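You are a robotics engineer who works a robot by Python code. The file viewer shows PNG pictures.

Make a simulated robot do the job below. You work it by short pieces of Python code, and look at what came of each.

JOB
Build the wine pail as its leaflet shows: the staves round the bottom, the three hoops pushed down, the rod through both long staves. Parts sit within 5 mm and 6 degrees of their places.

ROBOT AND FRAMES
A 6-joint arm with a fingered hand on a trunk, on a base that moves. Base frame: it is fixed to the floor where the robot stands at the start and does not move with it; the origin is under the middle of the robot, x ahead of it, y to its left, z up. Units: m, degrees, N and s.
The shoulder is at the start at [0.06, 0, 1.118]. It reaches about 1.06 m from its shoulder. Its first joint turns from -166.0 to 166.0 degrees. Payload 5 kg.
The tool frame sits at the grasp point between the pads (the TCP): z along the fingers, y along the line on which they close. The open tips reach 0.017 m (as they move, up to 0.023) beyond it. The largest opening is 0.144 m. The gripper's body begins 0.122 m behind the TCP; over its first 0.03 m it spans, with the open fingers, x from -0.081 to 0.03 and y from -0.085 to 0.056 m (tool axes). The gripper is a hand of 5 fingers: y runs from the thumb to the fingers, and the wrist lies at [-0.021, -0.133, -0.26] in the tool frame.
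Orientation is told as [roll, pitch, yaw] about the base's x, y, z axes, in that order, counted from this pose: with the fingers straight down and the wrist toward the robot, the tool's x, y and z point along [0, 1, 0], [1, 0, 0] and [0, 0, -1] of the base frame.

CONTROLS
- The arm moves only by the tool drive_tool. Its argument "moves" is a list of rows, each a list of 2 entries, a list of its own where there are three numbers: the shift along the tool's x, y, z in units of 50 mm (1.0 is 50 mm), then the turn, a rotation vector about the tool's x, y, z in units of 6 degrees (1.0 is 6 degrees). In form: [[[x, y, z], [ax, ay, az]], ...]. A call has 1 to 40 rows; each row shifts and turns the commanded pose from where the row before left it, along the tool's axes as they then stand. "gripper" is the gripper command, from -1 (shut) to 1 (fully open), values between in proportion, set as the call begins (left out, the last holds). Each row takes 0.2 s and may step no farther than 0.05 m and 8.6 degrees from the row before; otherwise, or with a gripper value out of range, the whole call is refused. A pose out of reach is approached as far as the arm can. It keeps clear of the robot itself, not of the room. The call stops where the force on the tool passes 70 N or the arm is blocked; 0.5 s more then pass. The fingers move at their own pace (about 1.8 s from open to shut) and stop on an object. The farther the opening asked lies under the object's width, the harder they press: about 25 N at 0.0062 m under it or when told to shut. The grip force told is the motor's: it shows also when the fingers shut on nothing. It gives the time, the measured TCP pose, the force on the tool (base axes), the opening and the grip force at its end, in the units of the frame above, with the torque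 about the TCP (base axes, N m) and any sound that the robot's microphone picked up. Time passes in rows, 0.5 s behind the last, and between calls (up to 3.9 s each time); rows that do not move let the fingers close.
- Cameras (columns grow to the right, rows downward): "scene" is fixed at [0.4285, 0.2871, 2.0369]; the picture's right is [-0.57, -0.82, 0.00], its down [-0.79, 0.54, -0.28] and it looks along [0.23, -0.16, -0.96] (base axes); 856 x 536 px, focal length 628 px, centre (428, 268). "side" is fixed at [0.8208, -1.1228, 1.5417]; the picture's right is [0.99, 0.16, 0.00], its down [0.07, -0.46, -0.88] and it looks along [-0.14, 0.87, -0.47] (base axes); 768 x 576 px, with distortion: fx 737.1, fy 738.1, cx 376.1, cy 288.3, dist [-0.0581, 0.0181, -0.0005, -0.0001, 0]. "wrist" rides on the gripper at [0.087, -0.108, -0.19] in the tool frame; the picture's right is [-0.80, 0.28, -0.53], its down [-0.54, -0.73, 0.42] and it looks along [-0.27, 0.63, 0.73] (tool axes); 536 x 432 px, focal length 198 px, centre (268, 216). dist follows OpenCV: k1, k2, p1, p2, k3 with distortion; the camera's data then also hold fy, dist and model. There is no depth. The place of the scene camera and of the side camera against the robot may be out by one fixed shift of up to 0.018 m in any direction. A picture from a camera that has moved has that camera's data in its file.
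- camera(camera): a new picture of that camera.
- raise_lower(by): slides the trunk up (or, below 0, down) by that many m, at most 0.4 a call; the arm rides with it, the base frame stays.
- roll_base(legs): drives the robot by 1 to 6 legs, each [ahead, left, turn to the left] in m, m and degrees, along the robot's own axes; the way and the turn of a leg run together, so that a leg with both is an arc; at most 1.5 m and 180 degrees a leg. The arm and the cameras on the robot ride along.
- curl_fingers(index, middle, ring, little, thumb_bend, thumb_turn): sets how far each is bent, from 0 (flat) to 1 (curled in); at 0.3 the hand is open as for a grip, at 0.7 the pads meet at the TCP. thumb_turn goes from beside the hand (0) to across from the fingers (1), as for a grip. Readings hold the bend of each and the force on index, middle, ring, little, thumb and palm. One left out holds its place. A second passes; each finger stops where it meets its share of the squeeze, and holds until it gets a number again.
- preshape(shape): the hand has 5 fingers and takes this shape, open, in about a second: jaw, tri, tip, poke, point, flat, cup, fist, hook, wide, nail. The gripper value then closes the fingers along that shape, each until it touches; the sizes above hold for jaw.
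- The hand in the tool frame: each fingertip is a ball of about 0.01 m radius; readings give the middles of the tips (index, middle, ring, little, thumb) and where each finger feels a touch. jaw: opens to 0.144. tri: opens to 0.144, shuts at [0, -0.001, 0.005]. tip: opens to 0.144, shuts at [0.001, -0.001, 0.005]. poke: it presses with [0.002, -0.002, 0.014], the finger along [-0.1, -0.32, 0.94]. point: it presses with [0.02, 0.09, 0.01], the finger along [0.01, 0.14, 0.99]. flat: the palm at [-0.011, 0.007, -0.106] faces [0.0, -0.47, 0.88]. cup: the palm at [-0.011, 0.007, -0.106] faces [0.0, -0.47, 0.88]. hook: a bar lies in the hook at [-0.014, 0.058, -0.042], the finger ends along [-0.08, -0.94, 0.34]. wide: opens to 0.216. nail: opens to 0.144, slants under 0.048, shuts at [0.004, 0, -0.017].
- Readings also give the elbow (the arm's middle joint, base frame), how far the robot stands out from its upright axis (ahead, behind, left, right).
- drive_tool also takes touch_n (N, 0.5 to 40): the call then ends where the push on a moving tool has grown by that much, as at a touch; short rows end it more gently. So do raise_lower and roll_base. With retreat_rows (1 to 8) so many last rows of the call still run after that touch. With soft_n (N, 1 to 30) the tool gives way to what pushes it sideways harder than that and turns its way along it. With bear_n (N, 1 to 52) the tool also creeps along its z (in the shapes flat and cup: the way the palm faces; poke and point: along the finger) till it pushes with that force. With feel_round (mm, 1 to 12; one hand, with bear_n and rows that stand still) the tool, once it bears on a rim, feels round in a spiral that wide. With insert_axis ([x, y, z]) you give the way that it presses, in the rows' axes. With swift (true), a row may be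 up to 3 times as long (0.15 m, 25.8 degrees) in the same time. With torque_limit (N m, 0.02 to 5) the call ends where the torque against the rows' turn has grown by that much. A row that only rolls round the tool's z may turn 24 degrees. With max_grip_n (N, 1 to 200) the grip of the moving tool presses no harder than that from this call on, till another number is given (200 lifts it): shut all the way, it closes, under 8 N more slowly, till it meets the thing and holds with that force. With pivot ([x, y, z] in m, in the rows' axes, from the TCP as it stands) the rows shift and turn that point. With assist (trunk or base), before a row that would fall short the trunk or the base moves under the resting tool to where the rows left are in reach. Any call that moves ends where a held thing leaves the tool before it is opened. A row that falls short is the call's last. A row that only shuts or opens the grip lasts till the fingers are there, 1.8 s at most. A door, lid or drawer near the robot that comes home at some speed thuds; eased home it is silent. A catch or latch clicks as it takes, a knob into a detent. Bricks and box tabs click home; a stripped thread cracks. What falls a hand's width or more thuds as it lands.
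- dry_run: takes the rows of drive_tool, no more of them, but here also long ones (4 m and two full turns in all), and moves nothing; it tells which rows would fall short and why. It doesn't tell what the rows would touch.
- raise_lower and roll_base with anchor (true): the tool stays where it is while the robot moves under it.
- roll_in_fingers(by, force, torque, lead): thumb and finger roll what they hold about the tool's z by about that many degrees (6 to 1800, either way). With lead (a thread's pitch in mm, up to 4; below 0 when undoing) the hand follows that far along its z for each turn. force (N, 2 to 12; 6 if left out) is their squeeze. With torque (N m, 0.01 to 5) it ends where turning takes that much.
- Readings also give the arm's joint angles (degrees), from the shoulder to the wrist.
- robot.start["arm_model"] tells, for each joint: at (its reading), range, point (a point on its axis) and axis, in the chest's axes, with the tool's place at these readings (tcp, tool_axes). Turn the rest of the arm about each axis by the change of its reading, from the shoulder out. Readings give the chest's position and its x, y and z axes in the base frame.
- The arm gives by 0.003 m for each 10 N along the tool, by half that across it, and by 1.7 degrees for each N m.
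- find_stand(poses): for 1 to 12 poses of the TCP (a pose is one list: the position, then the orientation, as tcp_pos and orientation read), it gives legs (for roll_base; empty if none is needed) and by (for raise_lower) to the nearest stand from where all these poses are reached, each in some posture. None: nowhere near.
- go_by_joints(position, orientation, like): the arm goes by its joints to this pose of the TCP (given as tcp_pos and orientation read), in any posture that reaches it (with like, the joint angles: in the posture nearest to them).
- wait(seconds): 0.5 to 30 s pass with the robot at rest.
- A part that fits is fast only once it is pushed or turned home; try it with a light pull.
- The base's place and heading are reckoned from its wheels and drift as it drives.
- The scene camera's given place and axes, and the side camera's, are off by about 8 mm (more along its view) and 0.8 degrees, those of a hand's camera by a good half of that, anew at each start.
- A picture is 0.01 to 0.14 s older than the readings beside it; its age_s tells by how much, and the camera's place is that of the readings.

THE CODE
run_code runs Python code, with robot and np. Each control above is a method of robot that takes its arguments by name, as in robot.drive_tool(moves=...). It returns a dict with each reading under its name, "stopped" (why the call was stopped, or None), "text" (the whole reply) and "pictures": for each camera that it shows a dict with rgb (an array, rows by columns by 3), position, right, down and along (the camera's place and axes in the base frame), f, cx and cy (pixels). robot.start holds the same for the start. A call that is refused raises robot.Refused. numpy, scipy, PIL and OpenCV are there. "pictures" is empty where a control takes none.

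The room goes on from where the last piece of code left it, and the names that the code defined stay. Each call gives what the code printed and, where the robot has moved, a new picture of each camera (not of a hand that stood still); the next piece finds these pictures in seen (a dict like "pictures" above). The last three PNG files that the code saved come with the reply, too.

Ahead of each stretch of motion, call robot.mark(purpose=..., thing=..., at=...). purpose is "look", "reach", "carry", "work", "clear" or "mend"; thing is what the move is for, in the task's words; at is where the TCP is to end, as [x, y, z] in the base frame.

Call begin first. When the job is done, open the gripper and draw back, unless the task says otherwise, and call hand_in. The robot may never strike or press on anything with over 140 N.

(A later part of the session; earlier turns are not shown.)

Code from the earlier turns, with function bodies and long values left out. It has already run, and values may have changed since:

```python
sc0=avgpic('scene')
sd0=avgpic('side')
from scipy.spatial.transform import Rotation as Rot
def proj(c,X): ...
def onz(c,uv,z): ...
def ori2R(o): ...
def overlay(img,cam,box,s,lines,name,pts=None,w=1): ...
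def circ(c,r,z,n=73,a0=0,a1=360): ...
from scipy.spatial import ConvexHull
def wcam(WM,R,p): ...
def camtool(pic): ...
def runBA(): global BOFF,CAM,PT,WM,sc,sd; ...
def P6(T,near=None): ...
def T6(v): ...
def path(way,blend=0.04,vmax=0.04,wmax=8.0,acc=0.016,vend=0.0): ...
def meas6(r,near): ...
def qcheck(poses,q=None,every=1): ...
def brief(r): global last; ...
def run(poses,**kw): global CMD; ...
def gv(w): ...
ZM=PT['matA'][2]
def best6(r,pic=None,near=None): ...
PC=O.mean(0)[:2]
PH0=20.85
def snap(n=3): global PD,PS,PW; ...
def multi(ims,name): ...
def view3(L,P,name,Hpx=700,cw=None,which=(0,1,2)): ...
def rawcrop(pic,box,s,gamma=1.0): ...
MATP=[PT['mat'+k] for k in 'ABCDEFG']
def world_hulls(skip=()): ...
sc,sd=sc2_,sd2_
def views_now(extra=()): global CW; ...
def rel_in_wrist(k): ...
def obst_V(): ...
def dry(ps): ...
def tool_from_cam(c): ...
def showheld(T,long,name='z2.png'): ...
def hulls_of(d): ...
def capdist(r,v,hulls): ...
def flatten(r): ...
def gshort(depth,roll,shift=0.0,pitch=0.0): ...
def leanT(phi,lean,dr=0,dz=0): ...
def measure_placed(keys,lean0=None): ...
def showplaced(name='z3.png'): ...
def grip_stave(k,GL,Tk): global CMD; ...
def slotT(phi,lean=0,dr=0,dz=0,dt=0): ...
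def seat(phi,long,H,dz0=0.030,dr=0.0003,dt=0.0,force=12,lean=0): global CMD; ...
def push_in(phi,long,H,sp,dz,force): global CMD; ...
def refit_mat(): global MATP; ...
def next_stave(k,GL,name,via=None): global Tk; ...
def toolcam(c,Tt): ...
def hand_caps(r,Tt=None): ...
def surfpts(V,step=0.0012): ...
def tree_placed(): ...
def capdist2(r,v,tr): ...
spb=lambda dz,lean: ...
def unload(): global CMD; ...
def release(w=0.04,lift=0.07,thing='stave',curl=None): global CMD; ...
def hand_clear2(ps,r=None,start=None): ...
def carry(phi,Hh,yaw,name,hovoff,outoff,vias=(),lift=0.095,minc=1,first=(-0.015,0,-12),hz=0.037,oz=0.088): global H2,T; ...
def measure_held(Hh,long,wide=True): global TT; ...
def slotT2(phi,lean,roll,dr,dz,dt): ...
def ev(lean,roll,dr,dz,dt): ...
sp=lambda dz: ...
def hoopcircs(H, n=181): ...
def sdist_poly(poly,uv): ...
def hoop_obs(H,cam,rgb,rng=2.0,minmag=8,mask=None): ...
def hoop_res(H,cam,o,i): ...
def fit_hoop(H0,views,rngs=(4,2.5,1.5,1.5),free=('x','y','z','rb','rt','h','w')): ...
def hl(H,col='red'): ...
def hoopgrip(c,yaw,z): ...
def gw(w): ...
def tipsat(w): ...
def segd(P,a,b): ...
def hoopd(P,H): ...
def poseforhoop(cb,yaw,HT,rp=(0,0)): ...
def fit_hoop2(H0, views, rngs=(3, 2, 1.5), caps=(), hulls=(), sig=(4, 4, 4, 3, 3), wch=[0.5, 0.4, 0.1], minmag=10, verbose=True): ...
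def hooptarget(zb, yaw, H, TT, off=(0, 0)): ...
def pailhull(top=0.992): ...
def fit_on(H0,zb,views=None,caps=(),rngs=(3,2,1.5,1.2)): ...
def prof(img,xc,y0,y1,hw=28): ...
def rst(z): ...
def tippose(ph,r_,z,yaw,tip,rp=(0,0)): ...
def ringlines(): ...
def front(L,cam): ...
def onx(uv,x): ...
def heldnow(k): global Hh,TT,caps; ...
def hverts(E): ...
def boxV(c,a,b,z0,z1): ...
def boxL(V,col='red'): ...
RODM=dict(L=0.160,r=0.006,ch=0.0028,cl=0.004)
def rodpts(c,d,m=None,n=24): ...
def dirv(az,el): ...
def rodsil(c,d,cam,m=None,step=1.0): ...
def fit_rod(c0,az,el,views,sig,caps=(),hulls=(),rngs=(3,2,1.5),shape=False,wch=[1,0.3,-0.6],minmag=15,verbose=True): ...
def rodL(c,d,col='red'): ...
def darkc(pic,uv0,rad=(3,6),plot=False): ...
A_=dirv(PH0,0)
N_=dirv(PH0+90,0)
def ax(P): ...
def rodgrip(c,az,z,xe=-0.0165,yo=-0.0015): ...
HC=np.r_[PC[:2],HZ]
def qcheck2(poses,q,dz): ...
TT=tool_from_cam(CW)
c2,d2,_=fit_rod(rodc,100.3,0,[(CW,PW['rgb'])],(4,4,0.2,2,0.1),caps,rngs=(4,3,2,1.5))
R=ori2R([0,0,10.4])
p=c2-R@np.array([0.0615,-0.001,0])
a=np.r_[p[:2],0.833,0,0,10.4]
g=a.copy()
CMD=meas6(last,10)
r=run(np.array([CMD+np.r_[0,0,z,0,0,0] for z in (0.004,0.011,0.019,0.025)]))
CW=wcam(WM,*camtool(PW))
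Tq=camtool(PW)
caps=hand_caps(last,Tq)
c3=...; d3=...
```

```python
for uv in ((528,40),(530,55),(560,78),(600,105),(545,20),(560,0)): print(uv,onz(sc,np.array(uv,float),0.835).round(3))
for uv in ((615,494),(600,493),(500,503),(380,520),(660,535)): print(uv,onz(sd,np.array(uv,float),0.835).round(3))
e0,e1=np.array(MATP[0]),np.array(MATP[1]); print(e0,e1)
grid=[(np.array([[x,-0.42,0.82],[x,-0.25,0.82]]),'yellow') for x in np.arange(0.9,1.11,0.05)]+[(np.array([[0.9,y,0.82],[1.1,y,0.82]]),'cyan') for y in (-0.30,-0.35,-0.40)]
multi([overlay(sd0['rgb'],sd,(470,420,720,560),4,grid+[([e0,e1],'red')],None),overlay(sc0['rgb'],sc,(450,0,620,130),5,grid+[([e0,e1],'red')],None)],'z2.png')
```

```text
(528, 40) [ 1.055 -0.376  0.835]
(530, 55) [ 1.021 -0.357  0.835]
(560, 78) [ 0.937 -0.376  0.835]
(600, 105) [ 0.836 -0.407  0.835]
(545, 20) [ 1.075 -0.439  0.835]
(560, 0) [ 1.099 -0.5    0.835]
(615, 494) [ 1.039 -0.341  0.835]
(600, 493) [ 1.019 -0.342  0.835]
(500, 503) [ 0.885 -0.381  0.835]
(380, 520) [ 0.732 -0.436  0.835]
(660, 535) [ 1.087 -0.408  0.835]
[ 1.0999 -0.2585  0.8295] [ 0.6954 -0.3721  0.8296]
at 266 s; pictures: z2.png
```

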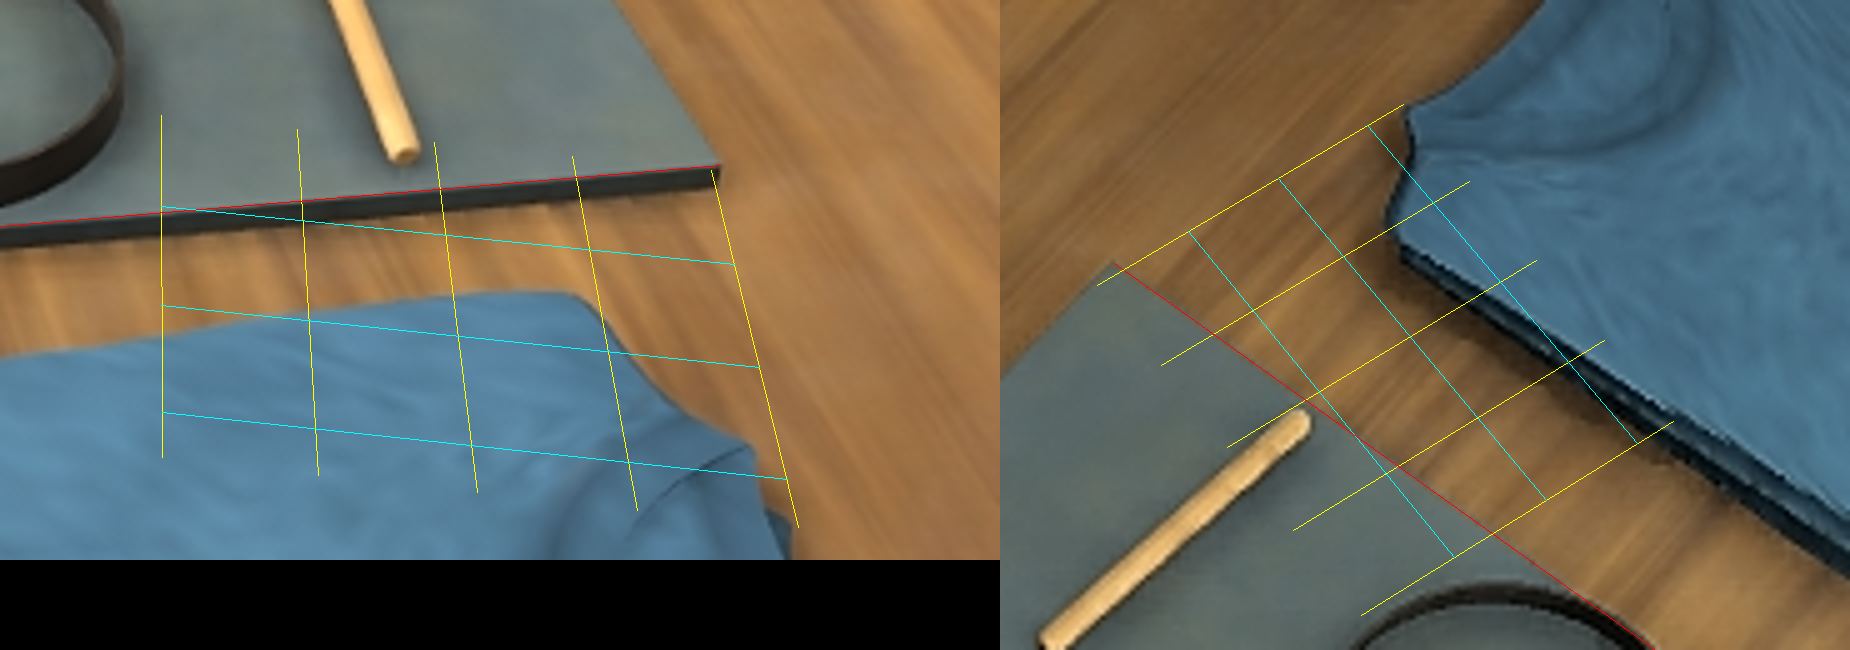

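View /workdir/runs/start0/z2.png

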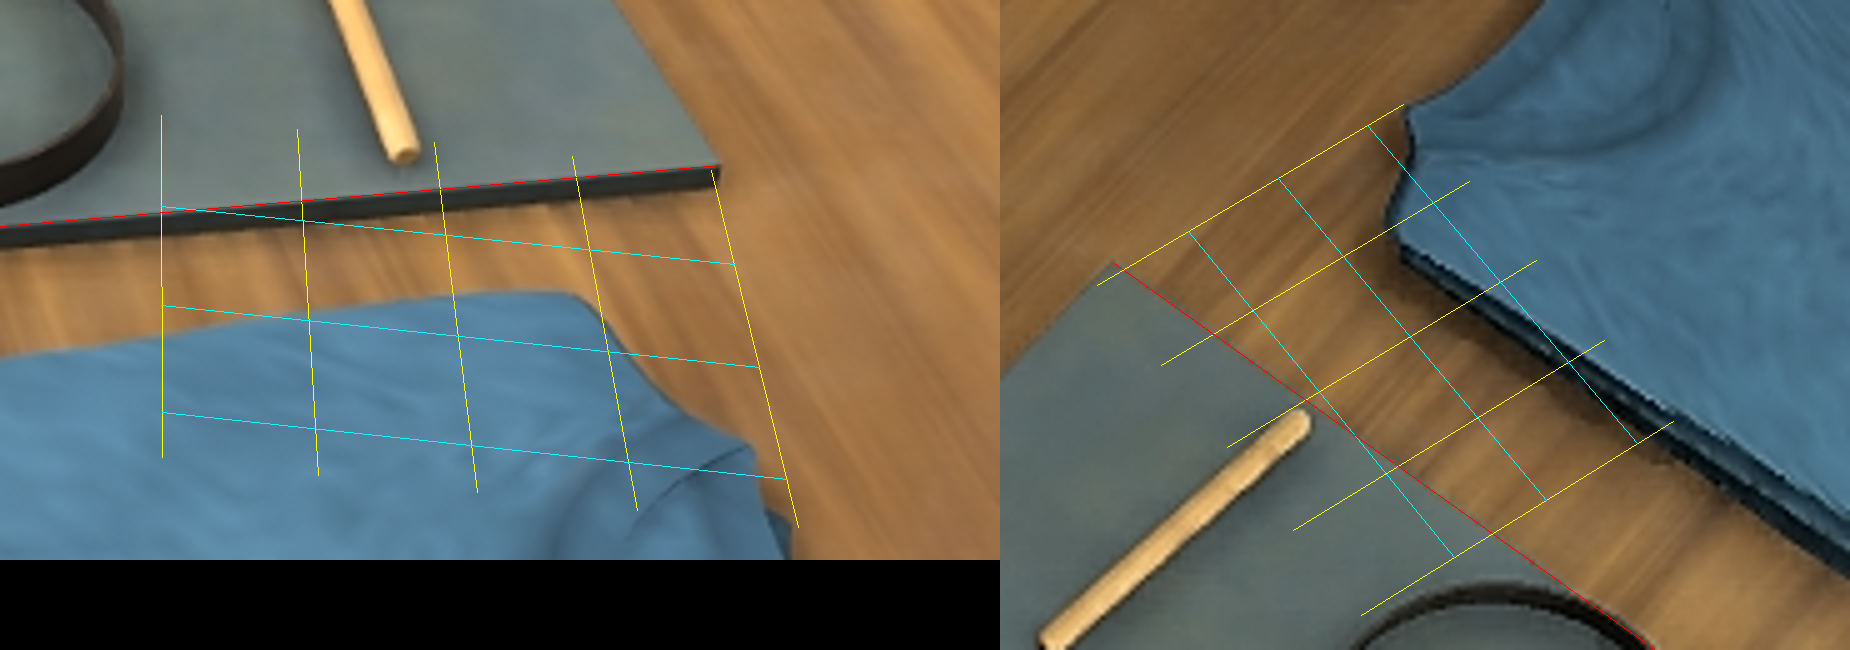

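```python
dv=dirv(284,0)*0.058
a=CMD+np.r_[dv+[0,0,-0.012],0,0,3]; b=CMD+np.r_[dv+[0,0,-0.0215],0,0,3]
robot.mark(purpose='mend',thing='rod',at=list(b[:3]))
r=run(path([CMD,a,b],blend=[0.008],vmax=0.014,acc=0.005)); print(r['fingertips'])
snap(3); CW=wcam(WM,*camtool(PW)); Tq=camtool(PW); caps=hand_caps(last,Tq)
c3,d3,_=fit_rod(np.r_[c3[:2]+dv[:2],ZM+0.006],103,0,[(sc,PS['rgb']),(sd,PD['rgb']),(CW,PW['rgb'])],(4,4,4,4,3),caps,rngs=(5,4,3,2,1.5))
print((Tq[0].T@(c3-Tq[1])).round(4),(Tq[0].T@d3).round(3),'tip',(c3+d3*0.08).round(4),'overhang',-((c3-d3*0.08)-e0)@dirv(105.7,0))
multi([overlay(PD['rgb'],sd,(510,390,650,510),7,rodL(c3,d3),None),overlay(PW['rgb'],CW,(120,160,350,340),4.5,rodL(c3,d3),None)],'z1.png')
```

```text
t 267.5 stop None | tcp [0.9998, -0.3143, 0.829] [0.1, 0.0, 13.2] | F [-0.2, -0.2, 0.0] T [0.0, 0.02, -0.05] | w 0.0039 grip 5.5 [3.8, 0.0, 0.1, 0.0, 3.9, 0.0] | q [27.4, 67.2, 0.0, 46.2, 22.6, 49.6, -75.1]
   touch : [[0.0004, 0.0034, -0.0091], None, None, None, [0.0009, -0.0064, -0.0089]]
   joints allow a turn about the tool's z of : [20.0, -10.0]
  meas-cmd [ 1.   1.6 -1.6 -0.1 -0.1 -0.1]
[[0.0048, 0.0109, -0.0157], [-0.012, -0.0038, -0.0808], [-0.0361, -0.007, -0.0905], [-0.0523, -0.0075, -0.0981], [0.0033, -0.0152, -0.0164]]
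rod c [ 0.9807 -0.2578  0.8397] az,el 103.06 -1.61  res 0.07 [123, 33, 265]
[ 0.0615 -0.0034 -0.0106] [1.    0.001 0.03 ] tip [ 0.9626 -0.1799  0.8375] overhang 0.0469077504868321
at 268 s; pictures: scene, wrist, side
```

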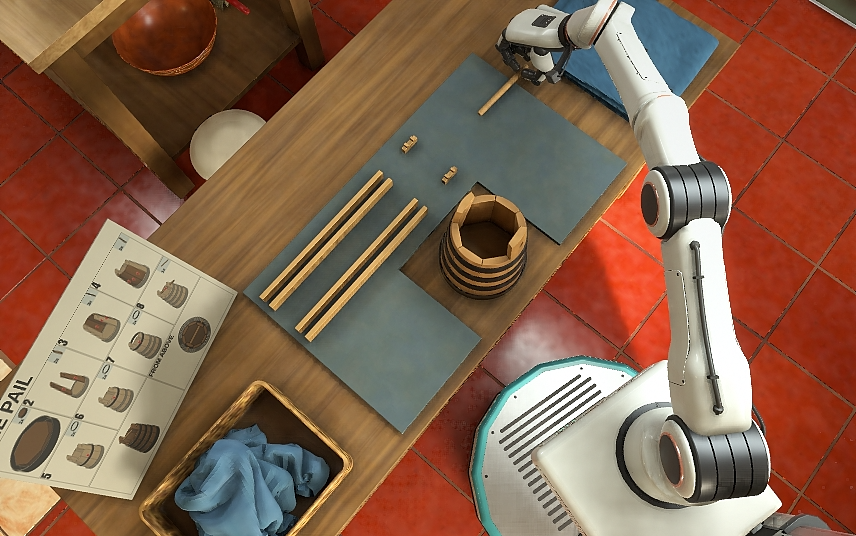

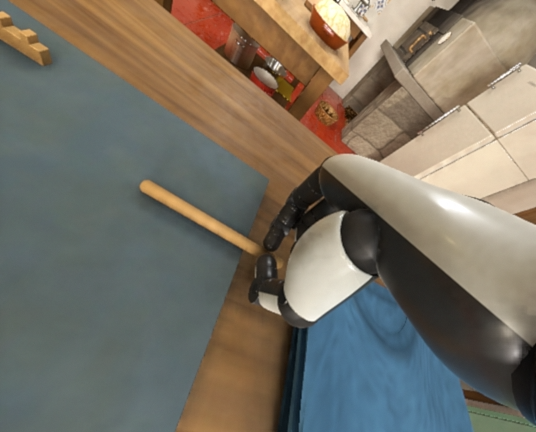

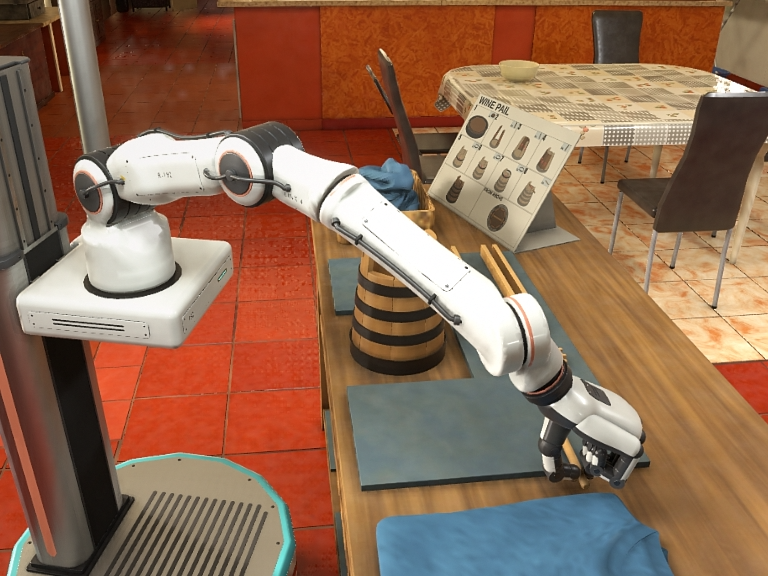

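```python
a=CMD+np.r_[0,0,-0.003,0,0,0]
r=run(np.array([(CMD+a)/2,a]))
up=a+np.r_[0,0,0.046,0,0,0]
r=run(np.r_[[a,a],path([a,up],vmax=0.02,acc=0.008,vend=0.008)],gripper=gv(0.024),max_grip_n=200)
r=robot.preshape(shape='tri'); brief(r)
snap(3); CW=wcam(WM,*camtool(PW)); Tq=camtool(PW); caps=hand_caps(last,Tq)
c2,d2,_=fit_rod(np.r_[c3[:2],ZM+0.0065],103,0,[(CW,PW['rgb'])],(4,6,0.2,3,0.1),caps,rngs=(6,4,3,2,1.5))
_=fit_rod(c2,np.degrees(np.arctan2(d2[1],d2[0])),0,[(sc,PS['rgb']),(sd,PD['rgb'])],(4,4,4,3,0.1),caps,rngs=(4,3,2,1.5))
print((Tq[0].T@(c2-Tq[1])).round(4),(Tq[0].T@d2).round(3),'overhang',-((c2-d2*0.08)-e0)@dirv(105.7,0))
multi([overlay(PD['rgb'],sd,(510,390,650,510),7,rodL(c2,d2),None),overlay(PW['rgb'],CW,(120,160,350,340),4.5,rodL(c2,d2)+[([e0,(e0+e1)/2],'yellow')],None)],'z1.png')
```

```text
t 268.2 stop None | tcp [0.9978, -0.3166, 0.8266] [0.1, -0.1, 13.2] | F [0.3, 0.9, 0.7] T [0.01, -0.02, 0.0] | w 0.0042 grip 5.0 [4.8, 0.0, 0.1, 0.1, 5.2, 0.0] | q [27.4, 67.5, 0.0, 46.1, 22.8, 49.4, -75.2]
   touch : [[0.0018, 0.004, -0.0106], None, None, None, [0.0021, -0.0071, -0.0099]]
   joints allow a turn about the tool's z of : [20.0, -10.0]
  meas-cmd [-1.  -0.7 -1.  -0.1 -0.2 -0.1]
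t 270.8 stop None | tcp [0.9977, -0.3164, 0.8714] [0.0, -0.1, 13.1] | F [0.4, 0.8, -0.4] T [-0.02, -0.04, 0.01] | w 0.0242 grip 0.0 [0.1, 0.0, 0.0, 0.1, 0.1, 0.1] | q [27.5, 63.6, 0.0, 46.9, 20.1, 52.4, -73.6]
   joints allow a turn about the tool's z of : [30.0, -10.0]
  meas-cmd [-1.1 -0.5 -2.2 -0.2 -0.2 -0.2]
t 271.7 stop None | tcp [0.9978, -0.3162, 0.871] [0.1, 0.0, 13.2] | F [0.4, -0.8, -0.7] T [-0.01, 0.01, -0.04] | w 0.1368 grip 0.0 [0.0, 0.1, 0.1, 0.1, 0.0, 0.0] | q [27.5, 63.7, 0.0, 46.7, 20.0, 52.5, -73.6]
rod c [ 0.9827 -0.2568  0.8373] az,el 102.59 -0.0  res 0.06 [298]
rod c [ 0.9818 -0.2554  0.8398] az,el 102.47 0.03  res 0.17 [158, 119]
[0.0623 0.0004 0.0333] [1.    0.01  0.002] overhang 0.04652902957240277
at 273 s; pictures: scene, wrist, side
```

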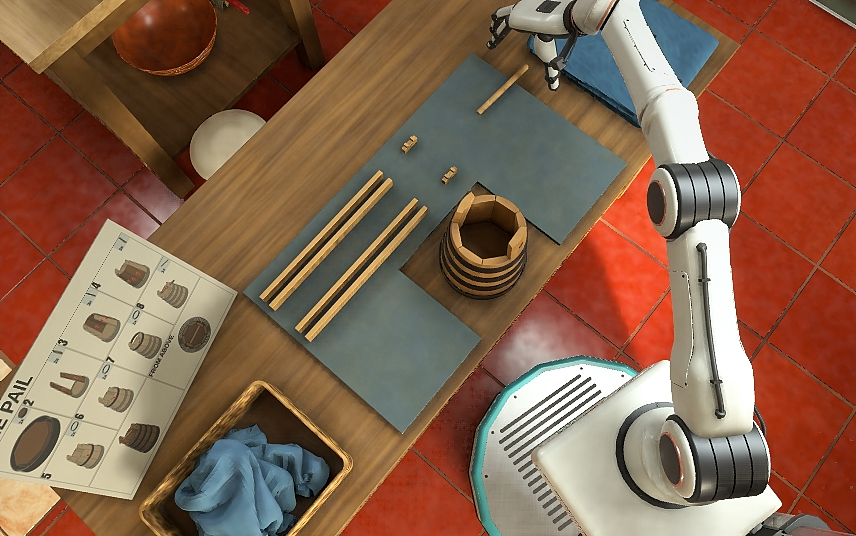

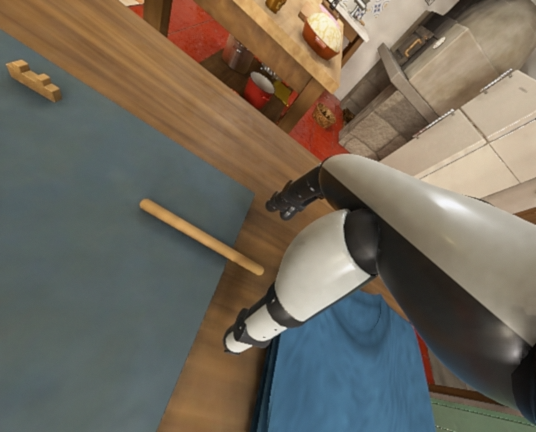

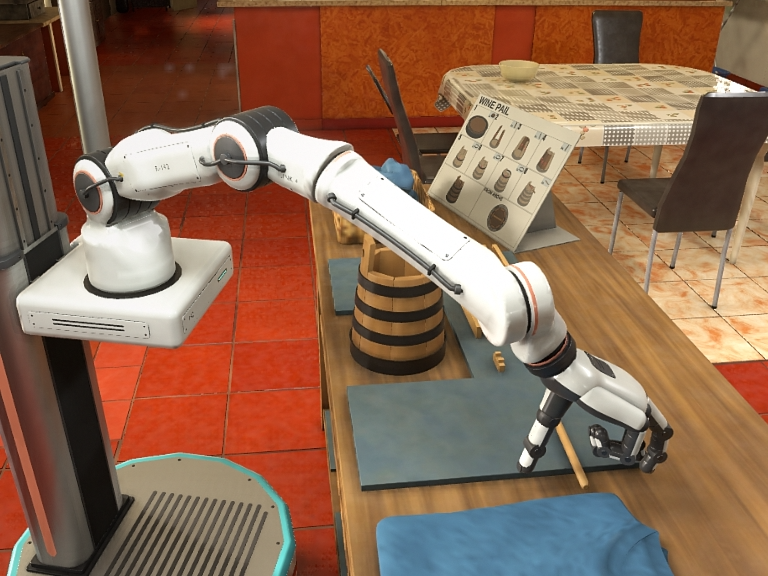

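```python
CMD=(P6(Tq,13)+best6(last,PW))/2
az=np.degrees(np.arctan2(d2[1],d2[0])); R=ori2R([0,0,az-90]); p=np.r_[c2[:2],0.8375]-R@np.array([0.0612,-0.001,0.0047]); gR=np.r_[p,0,0,az-90]; print(CMD.round(4),gR.round(4))
robot.mark(purpose='reach',thing='rod',at=list(gR[:3]))
a=gR+np.r_[0,0,0.012,0,0,0]
r=run(np.r_[path([CMD,a],vmax=0.003,acc=0.003,vend=0.003),path([a,gR],vmax=0.004,acc=0.004)],gripper=gv(0.028)); print(r['fingertips'])
snap(3); CW=wcam(WM,*camtool(PW)); Tq=camtool(PW); caps=hand_caps(last,Tq)
c2b,d2b,_=fit_rod(c2,az,0,[(CW,PW['rgb'])],(4,6,0.2,3,0.1),caps,rngs=(4,3,2,1.5)); print((Tq[0].T@(c2b-Tq[1])).round(4),(Tq[0].T@d2b).round(3))
R,p=Tq; tp=np.array(r['fingertips'])[[0,1,4]]@R.T+p
multi([overlay(PD['rgb'],sd,(540,430,640,510),10,rodL(c2b,d2b),None,[(tp,'lime')]),overlay(PW['rgb'],CW,(130,180,330,320),5,rodL(c2b,d2b),None,[(tp,'lime')])],'z1.png')
```

```text
[ 0.9969 -0.3172  0.8707  0.094  -0.0813 13.1652] [ 0.997  -0.3164  0.8422  0.      0.     12.5912]
t 275.3 stop None | tcp [0.9975, -0.3156, 0.8433] [0.2, 0.2, 12.7] | F [-0.5, 0.2, 0.2] T [0.0, -0.02, 0.01] | w 0.0276 grip 0.0 [0.0, 0.1, 0.0, 0.1, 0.0, 0.0] | q [27.3, 65.8, 0.0, 46.8, 21.6, 50.1, -73.9]
   joints allow a turn about the tool's z of : [20.0, -10.0]
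  meas-cmd [0.5 0.8 1.1 0.2 0.2 0.1]
[[0.0121, 0.0242, 0.0063], [-0.0121, 0.0235, 0.0049], [-0.0361, -0.0104, -0.0791], [-0.0507, -0.0121, -0.0876], [0.0002, -0.0245, 0.0039]]
rod c [ 0.983  -0.2574  0.8373] az,el 102.6 -0.0  res 0.03 [265]
[ 0.0617 -0.0008  0.0063] [1.    0.001 0.002]
at 275 s; pictures: scene, wrist, side, z1.png
```

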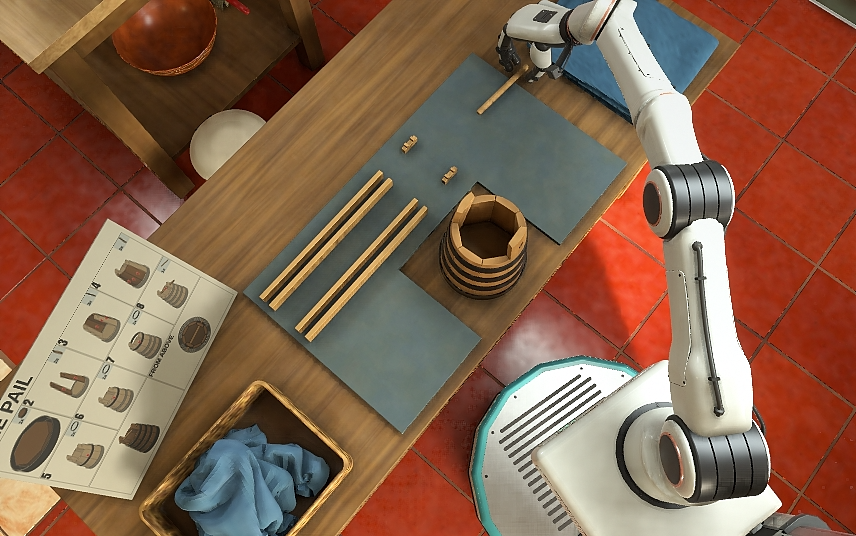

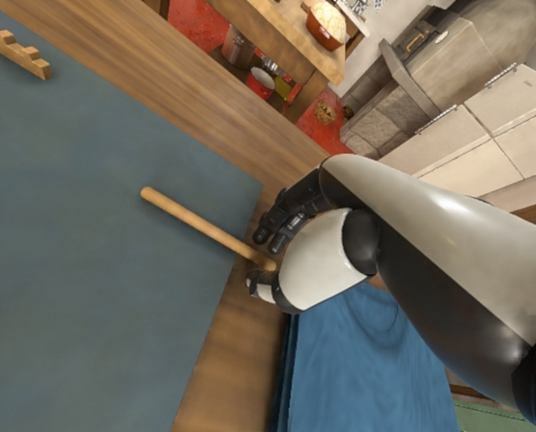

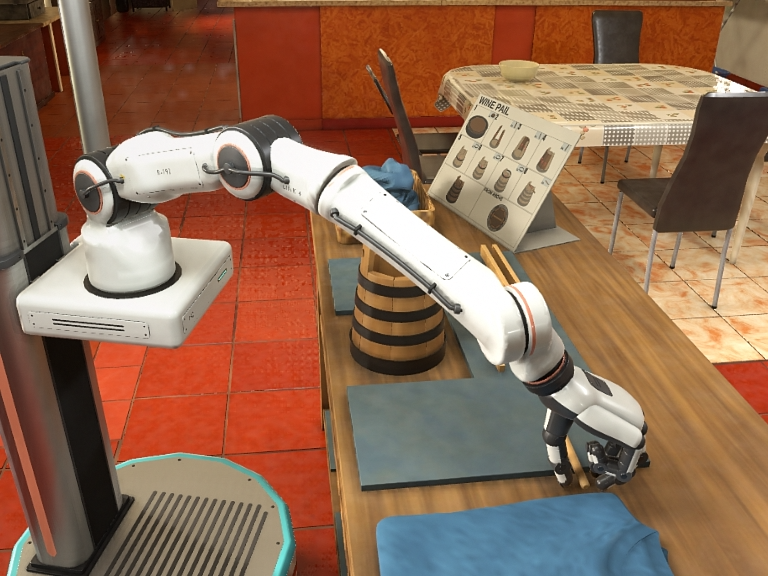

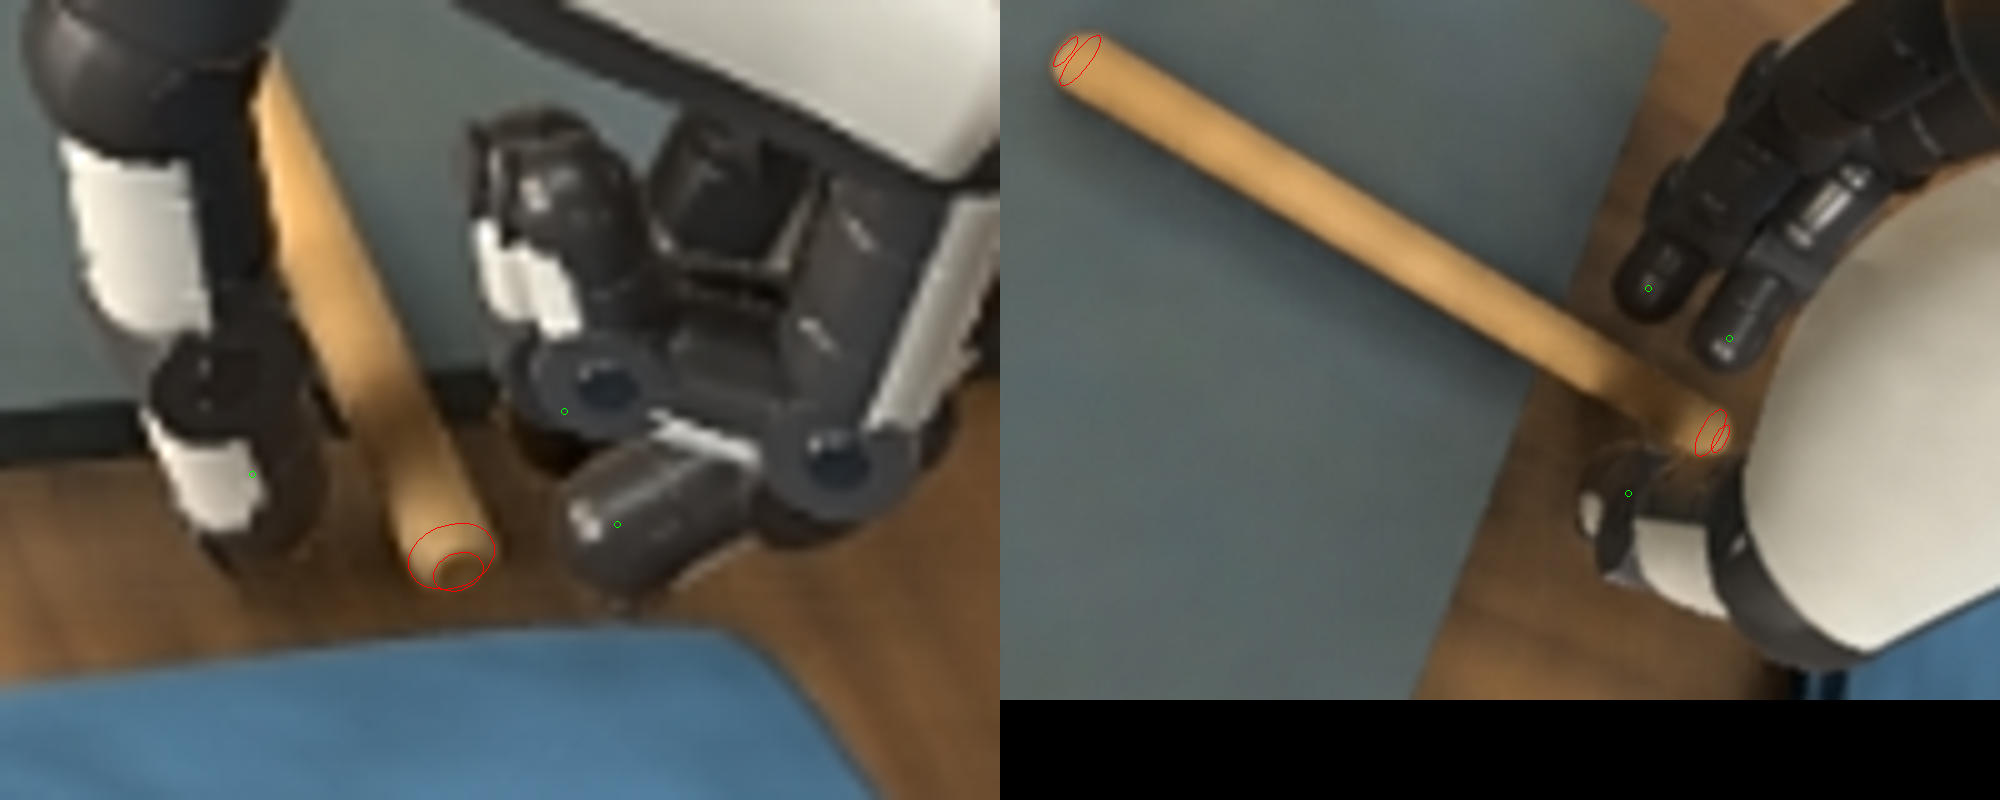

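```python
g=CMD+np.r_[0,0,-0.0018,0,0,0]
r=run(np.array([g]*7),gripper=-1,max_grip_n=12); print(r['fingertips'])
tc=r.get('touch')
assert tc and all(tc[i] is not None for i in (0,1,4))
robot.mark(purpose='carry',thing='rod',at=[0.898,0.079,1.02])
r=run(path([CMD,CMD+np.r_[0,0,0.025,0,0,0]],vmax=0.01,acc=0.004,vend=0.006)); print(r['fingertips'])
snap(3); CW=wcam(WM,*camtool(PW)); Tq=camtool(PW); caps=hand_caps(last,Tq)
RT=np.array([0.0617,-0.001,0.005]); c3,d3,_=fit_rod(Tq[1]+Tq[0]@RT,az,0,[(sc,PS['rgb']),(sd,PD['rgb']),(CW,PW['rgb'])],(4,3,3,3,3),caps,rngs=(4,3,2,1.5))
print((Tq[0].T@(c3-Tq[1])).round(4),(Tq[0].T@d3).round(3))
multi([overlay(PD['rgb'],sd,(530,410,650,510),8,rodL(c3,d3),None),overlay(PW['rgb'],CW,(130,170,330,320),5,rodL(c3,d3),None)],'z1.png')
```

```text
t 277.2 stop None | tcp [0.9979, -0.3154, 0.8403] [0.2, 0.2, 12.7] | F [0.4, 0.5, 0.0] T [-0.03, -0.01, 0.02] | w 0.0071 grip 12.1 [5.1, 4.8, 0.0, 0.0, 10.3, 0.0] | q [27.3, 66.0, 0.0, 46.7, 21.7, 50.0, -73.9]
   mean force : [-0.01, 0.07, 0.2]
   touch : [[0.0129, 0.0045, 0.0041], [-0.0115, 0.006, 0.0037], None, None, [0.0005, -0.0054, 0.0037]]
   joints allow a turn about the tool's z of : [20.0, -10.0]
  meas-cmd [ 0.9  1.  -0.1  0.2  0.2  0.1]
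[[0.0135, 0.0127, 0.0058], [-0.0119, 0.0138, 0.0044], [-0.0355, -0.0088, -0.0887], [-0.0513, -0.0092, -0.0972], [0.0, -0.0156, 0.0038]]
t 278.4 stop None | tcp [0.9982, -0.3164, 0.8673] [0.2, 0.1, 12.7] | F [-0.4, -0.3, 0.9] T [0.01, -0.01, 0.0] | w 0.0079 grip 11.4 [5.5, 4.8, 0.0, 0.1, 10.5, 0.0] | q [27.4, 63.9, 0.0, 46.9, 20.1, 51.8, -73.0]
   touch : [[0.0119, 0.0047, 0.0029], [-0.0119, 0.0062, 0.0046], None, None, [-0.0003, -0.0059, 0.0044]]
   joints allow a turn about the tool's z of : [30.0, -10.0]
  meas-cmd [ 1.2 -0.   1.9  0.2  0.1  0.1]
[[0.0112, 0.0135, 0.0052], [-0.0119, 0.0138, 0.0044], [-0.0356, -0.0074, -0.0925], [-0.052, -0.0079, -0.1004], [0.0, -0.0156, 0.0038]]
rod c [ 0.9828 -0.2583  0.8666] az,el 104.19 2.8  res 0.07 [134, 41, 268]
[ 0.0609 -0.0011  0.0009] [ 0.999 -0.027 -0.047]
at 278 s; pictures: scene, wrist, side, z1.png
```

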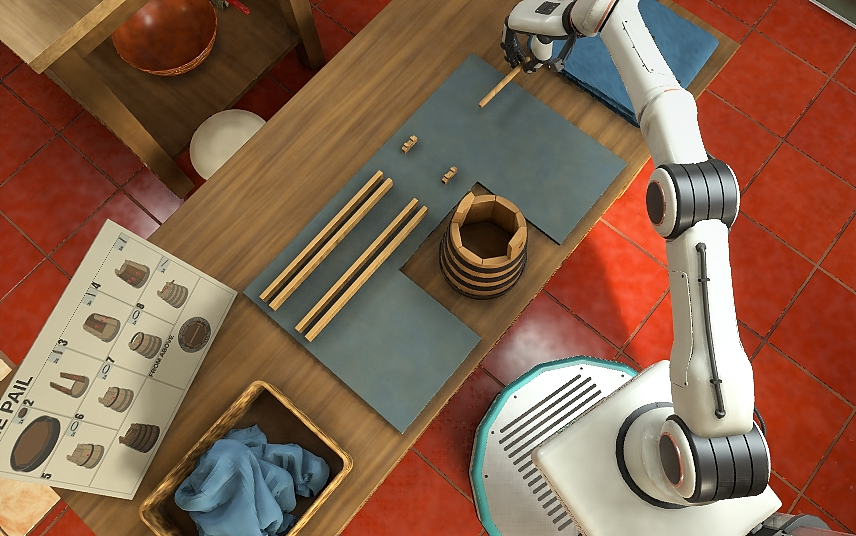

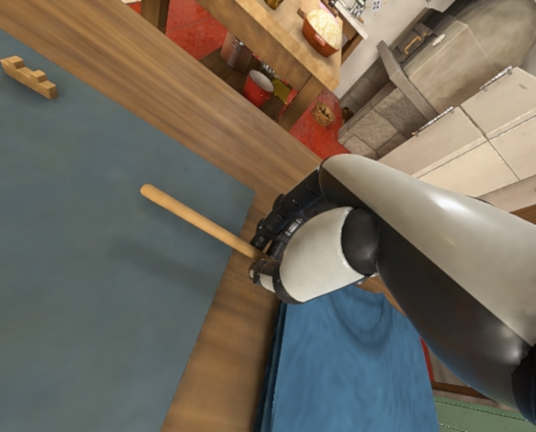

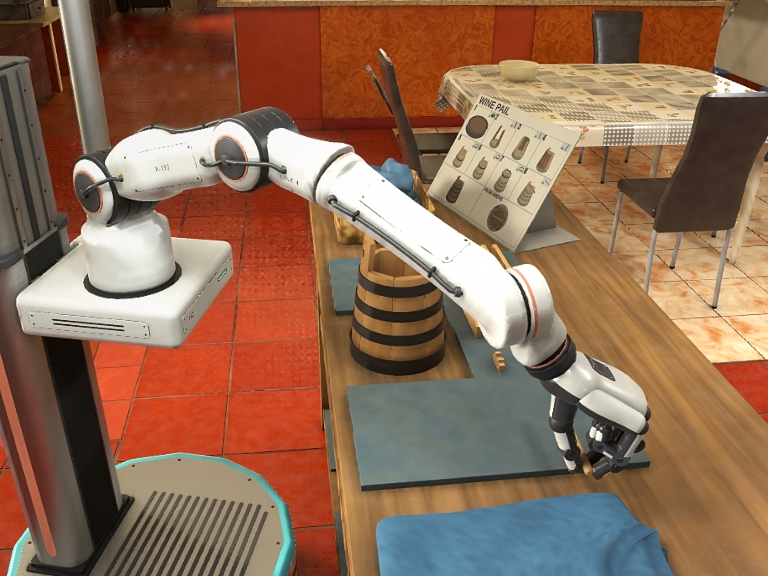

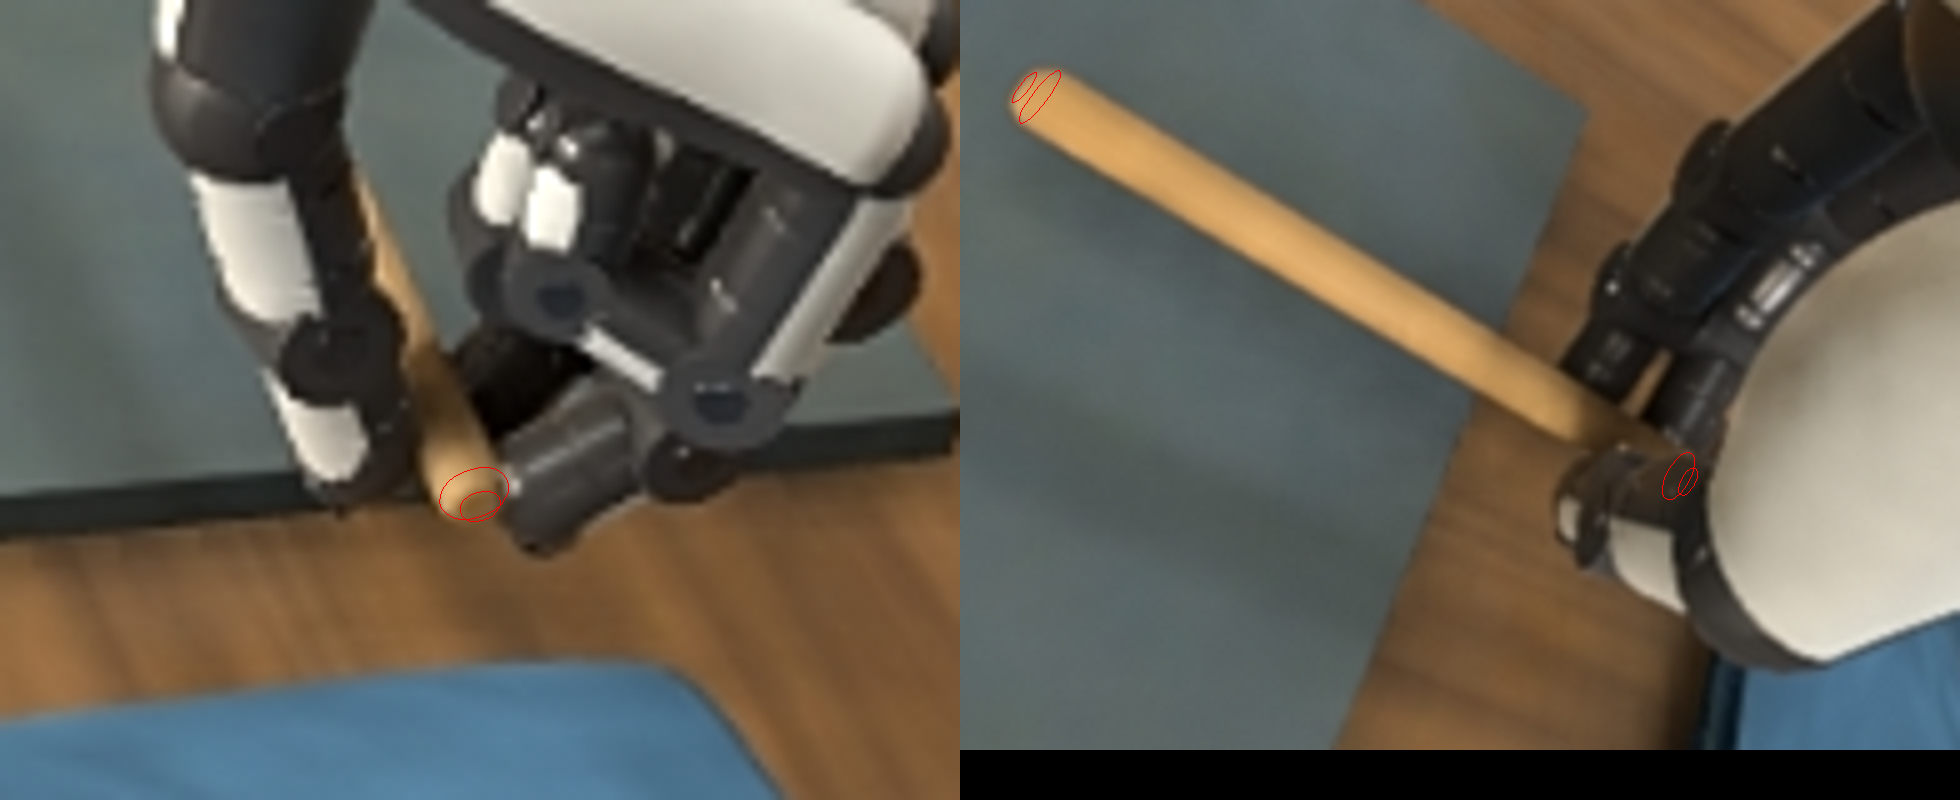

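```python
RT=Tq[0].T@(c3-Tq[1]); DT=Tq[0].T@d3
def rodpose(tip,dw,RT,DT,Rref,near):
    # tool pose closest to Rref with the rod along dw and its tip at 'tip'
    d0=Rref@DT; axv=np.cross(d0,dw); s=np.linalg.norm(axv); R=Rot.from_rotvec(axv/max(s,1e-12)*np.arctan2(s,d0@dw)).as_matrix()@Rref
    return P6((R,tip-R@(RT+DT*RODM['L']/2)),near)
RREF=ori2R([0,20,PH0+90])
pre=rodpose(HC+A_*0.076,-A_,RT,DT,RREF,111); print(pre.round(4))
CMD=P6(Tq,13)
way=[CMD,CMD+np.r_[0,0,0.04,0,0,0],np.r_[0.975,-0.14,1.01,pre[3]*0.5,12,48],np.r_[0.93,0.05,1.025,pre[3],20,97],pre]
ps=path(way,blend=[0.03,0.1,0.04],vmax=0.035,acc=0.008); print(len(ps)); Q=qcheck(ps)
out=[]
for v in ps:
    R,p=T6(v); S_=p+(RT+np.outer(np.linspace(-0.08,0.08,17),DT))@R.T; out.append((np.linalg.norm(S_[:,:2]-PC[:2],axis=1).min().round(3),S_[-1,2].round(3)))
print([(float(a),float(b)) for a,b in out])
assert min(a for a,b in out)>0.0745
robot.mark(purpose='carry',thing='rod',at=list(pre[:3]))
r=run(ps); print(r['fingertips'])
def rodnow(sig=(4,4,4,3,3),rngs=(4,3,2,1.5)):
    global TT,caps,c3,d3,RT,DT
    snap(5); vs=views_now(); TT=tool_from_cam(CW); caps=hand_caps(last,TT)
    d0=TT[0]@DT; c3,d3,_=fit_rod(TT[1]+TT[0]@RT,np.degrees(np.arctan2(d0[1],d0[0])),np.degrees(np.arcsin(d0[2])),[(sc,PS['rgb']),(sd,PD['rgb']),(CW,PW['rgb'])],sig,caps,world_hulls(),rngs=rngs)
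    RT=TT[0].T@(c3-TT[1]); DT=TT[0].T@d3; print('in tool',RT.round(4),DT.round(3),'tip',ax(c3+d3*0.08),'tail',ax(c3-d3*0.08))
def holeL(col='blue',rad=0.007):
    a=np.linspace(0,2*np.pi,25); return [(HC+A_*s+np.outer(np.cos(a),N_)*rad+np.outer(np.sin(a),[0,0,1])*rad-np.outer(np.sin(a),A_)*rad*0.1175*np.sign(s),col) for s in (0.0642,0.05,-0.049,-0.0631)]
rodnow()
view3(rodL(c3,d3)+holeL(),np.r_[rodpts(c3,d3),circ(PC,0.07,1.04),circ(PC,0.07,0.99)],'z1.png',800,CW)
```

```text
[  0.9005   0.0775   1.0195  -3.2525  19.9564 109.2176]
19
q min [  -6.   48.    0.   37.  -14.   52. -138.] max [ 28.  63.   0.  50.  20. 102. -73.] maxstep [3. 2. 0. 3. 3. 6. 6.] err 0.0
[(0.321, 0.875), (0.32, 0.887), (0.314, 0.906), (0.295, 0.925), (0.269, 0.941), (0.244, 0.958), (0.22, 0.973), (0.197, 0.987), (0.174, 0.998), (0.154, 1.007), (0.136, 1.012), (0.121, 1.015), (0.109, 1.017), (0.101, 1.019), (0.095, 1.02), (0.088, 1.019), (0.082, 1.018), (0.078, 1.016), (0.076, 1.016)]
t 283.4 stop None | tcp [0.9003, 0.0797, 1.0176] [-3.0, 19.9, 109.4] | F [1.0, -0.5, -0.2] T [0.01, -0.01, 0.0] | w 0.0076 grip 12.0 [5.8, 4.9, 0.0, 0.1, 10.7, 0.0] | q [-6.3, 47.9, 0.0, 49.5, -14.2, 101.6, -138.1]
   touch : [[0.012, 0.0052, 0.0031], [-0.0135, 0.0049, 0.0039], None, None, [0.0005, -0.0073, 0.0046]]
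   joints allow a turn about the tool's z of : [70.0, -20.0]
  meas-cmd [-0.2  2.2 -1.9  0.3 -0.1  0.2]
[[0.0112, 0.0135, 0.0052], [-0.0122, 0.0125, 0.0053], [-0.0367, -0.0071, -0.0933], [-0.052, -0.0079, -0.1004], [0.0, -0.0156, 0.0038]]
cam [-0.05  0.18 -0.04] [-0.7 -0.6 -0.4] [(96, 0.05, 0.1)]
rod c [0.8436 0.0589 1.0156] az,el -160.2 -1.93  res 0.22 [156, 157, 245]
in tool [ 0.0612 -0.0006  0.0001] [ 1.     0.007 -0.017] tip [  77.1    5.2 1012.9] tail [ 237.     2.3 1018.3]
at 283 s; pictures: scene, wrist, side
```

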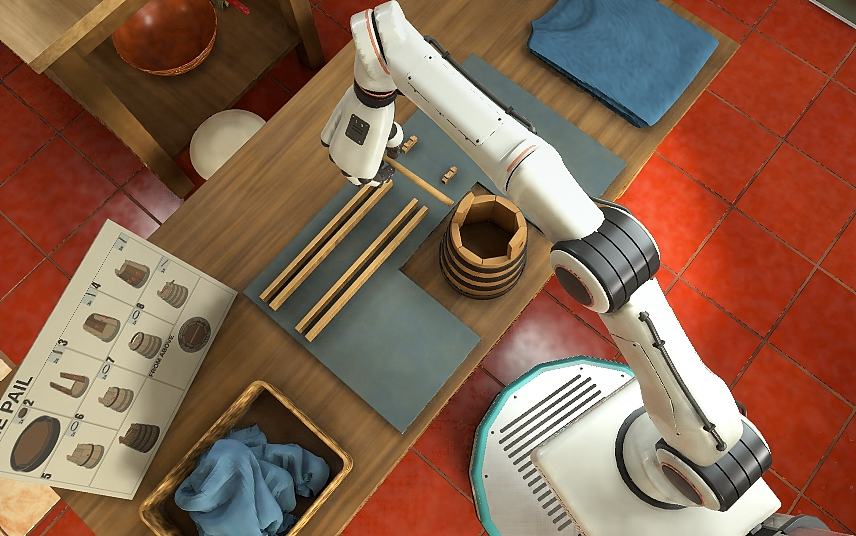

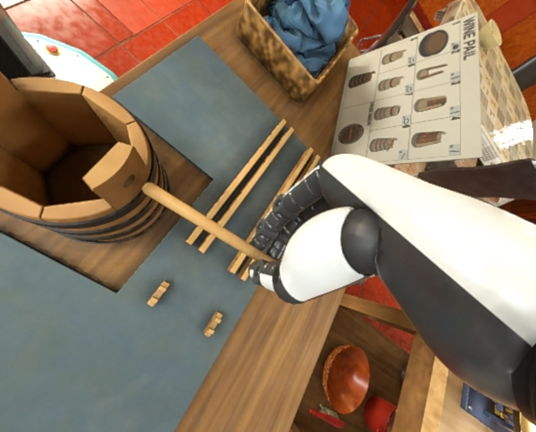

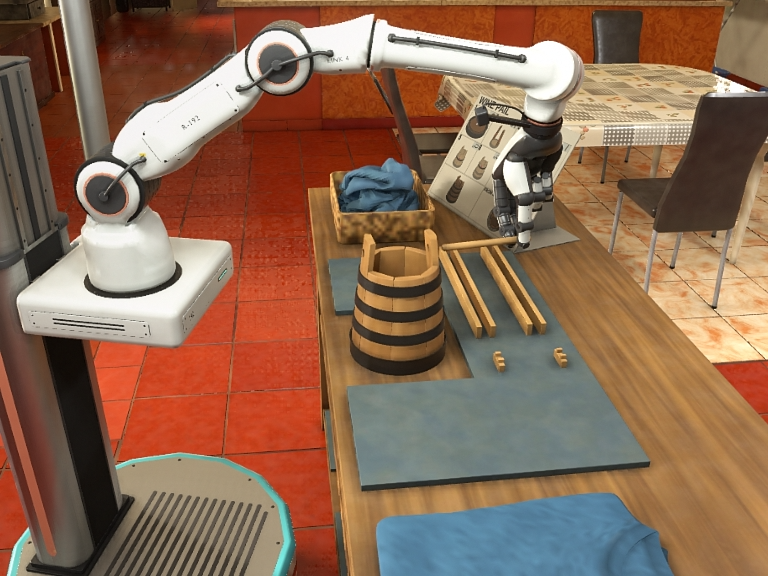

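View /workdir/runs/start0/z1.png

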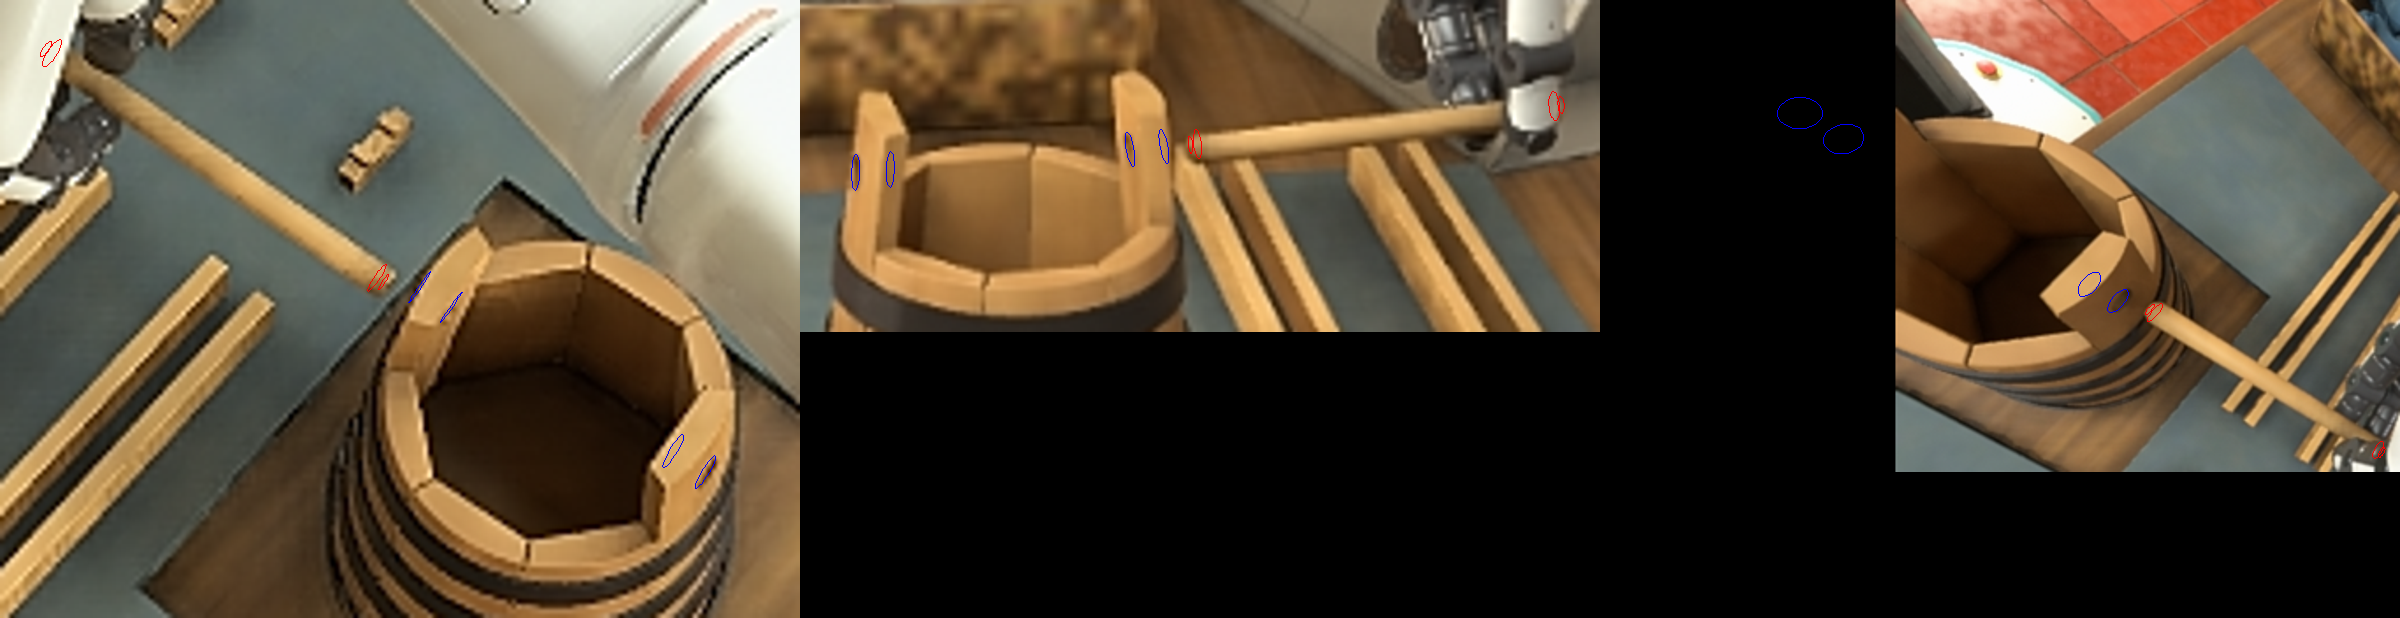

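```python
def silL(c,d,cam,col='red'):
    P=rodpts(c,d); h=ConvexHull(proj(cam,P)).vertices; return [(P[np.r_[h,h[0]]],col)]
def showrod(name='z1.png',hs=(0,1,2,3)):
    HL=[holeL()[i] for i in hs]; tip=c3+d3*0.08; ims=[]
    for pic,cam,s,hw in((PS,sc,14,(30,25)),(PD,sd,14,(32,25)),(PW,CW,9,(45,39))):
        u,v=proj(cam,tip)[0].round().astype(int); ims.append(overlay(pic['rgb'],cam,(u-hw[0],v-hw[1],u+hw[0],v+hw[1]),s,silL(c3,d3,cam)+HL,None))
    multi(ims,name)
showrod('z1.png',(0,1))
multi([overlay(PD['rgb'],sd,(420,222,545,262),10,silL(c3,d3,sd),None),overlay(PS['rgb'],sc,(378,150,465,212),8,silL(c3,d3,sc),None)],'z2.png')
```

```text
at 283 s; pictures: z2.png
```

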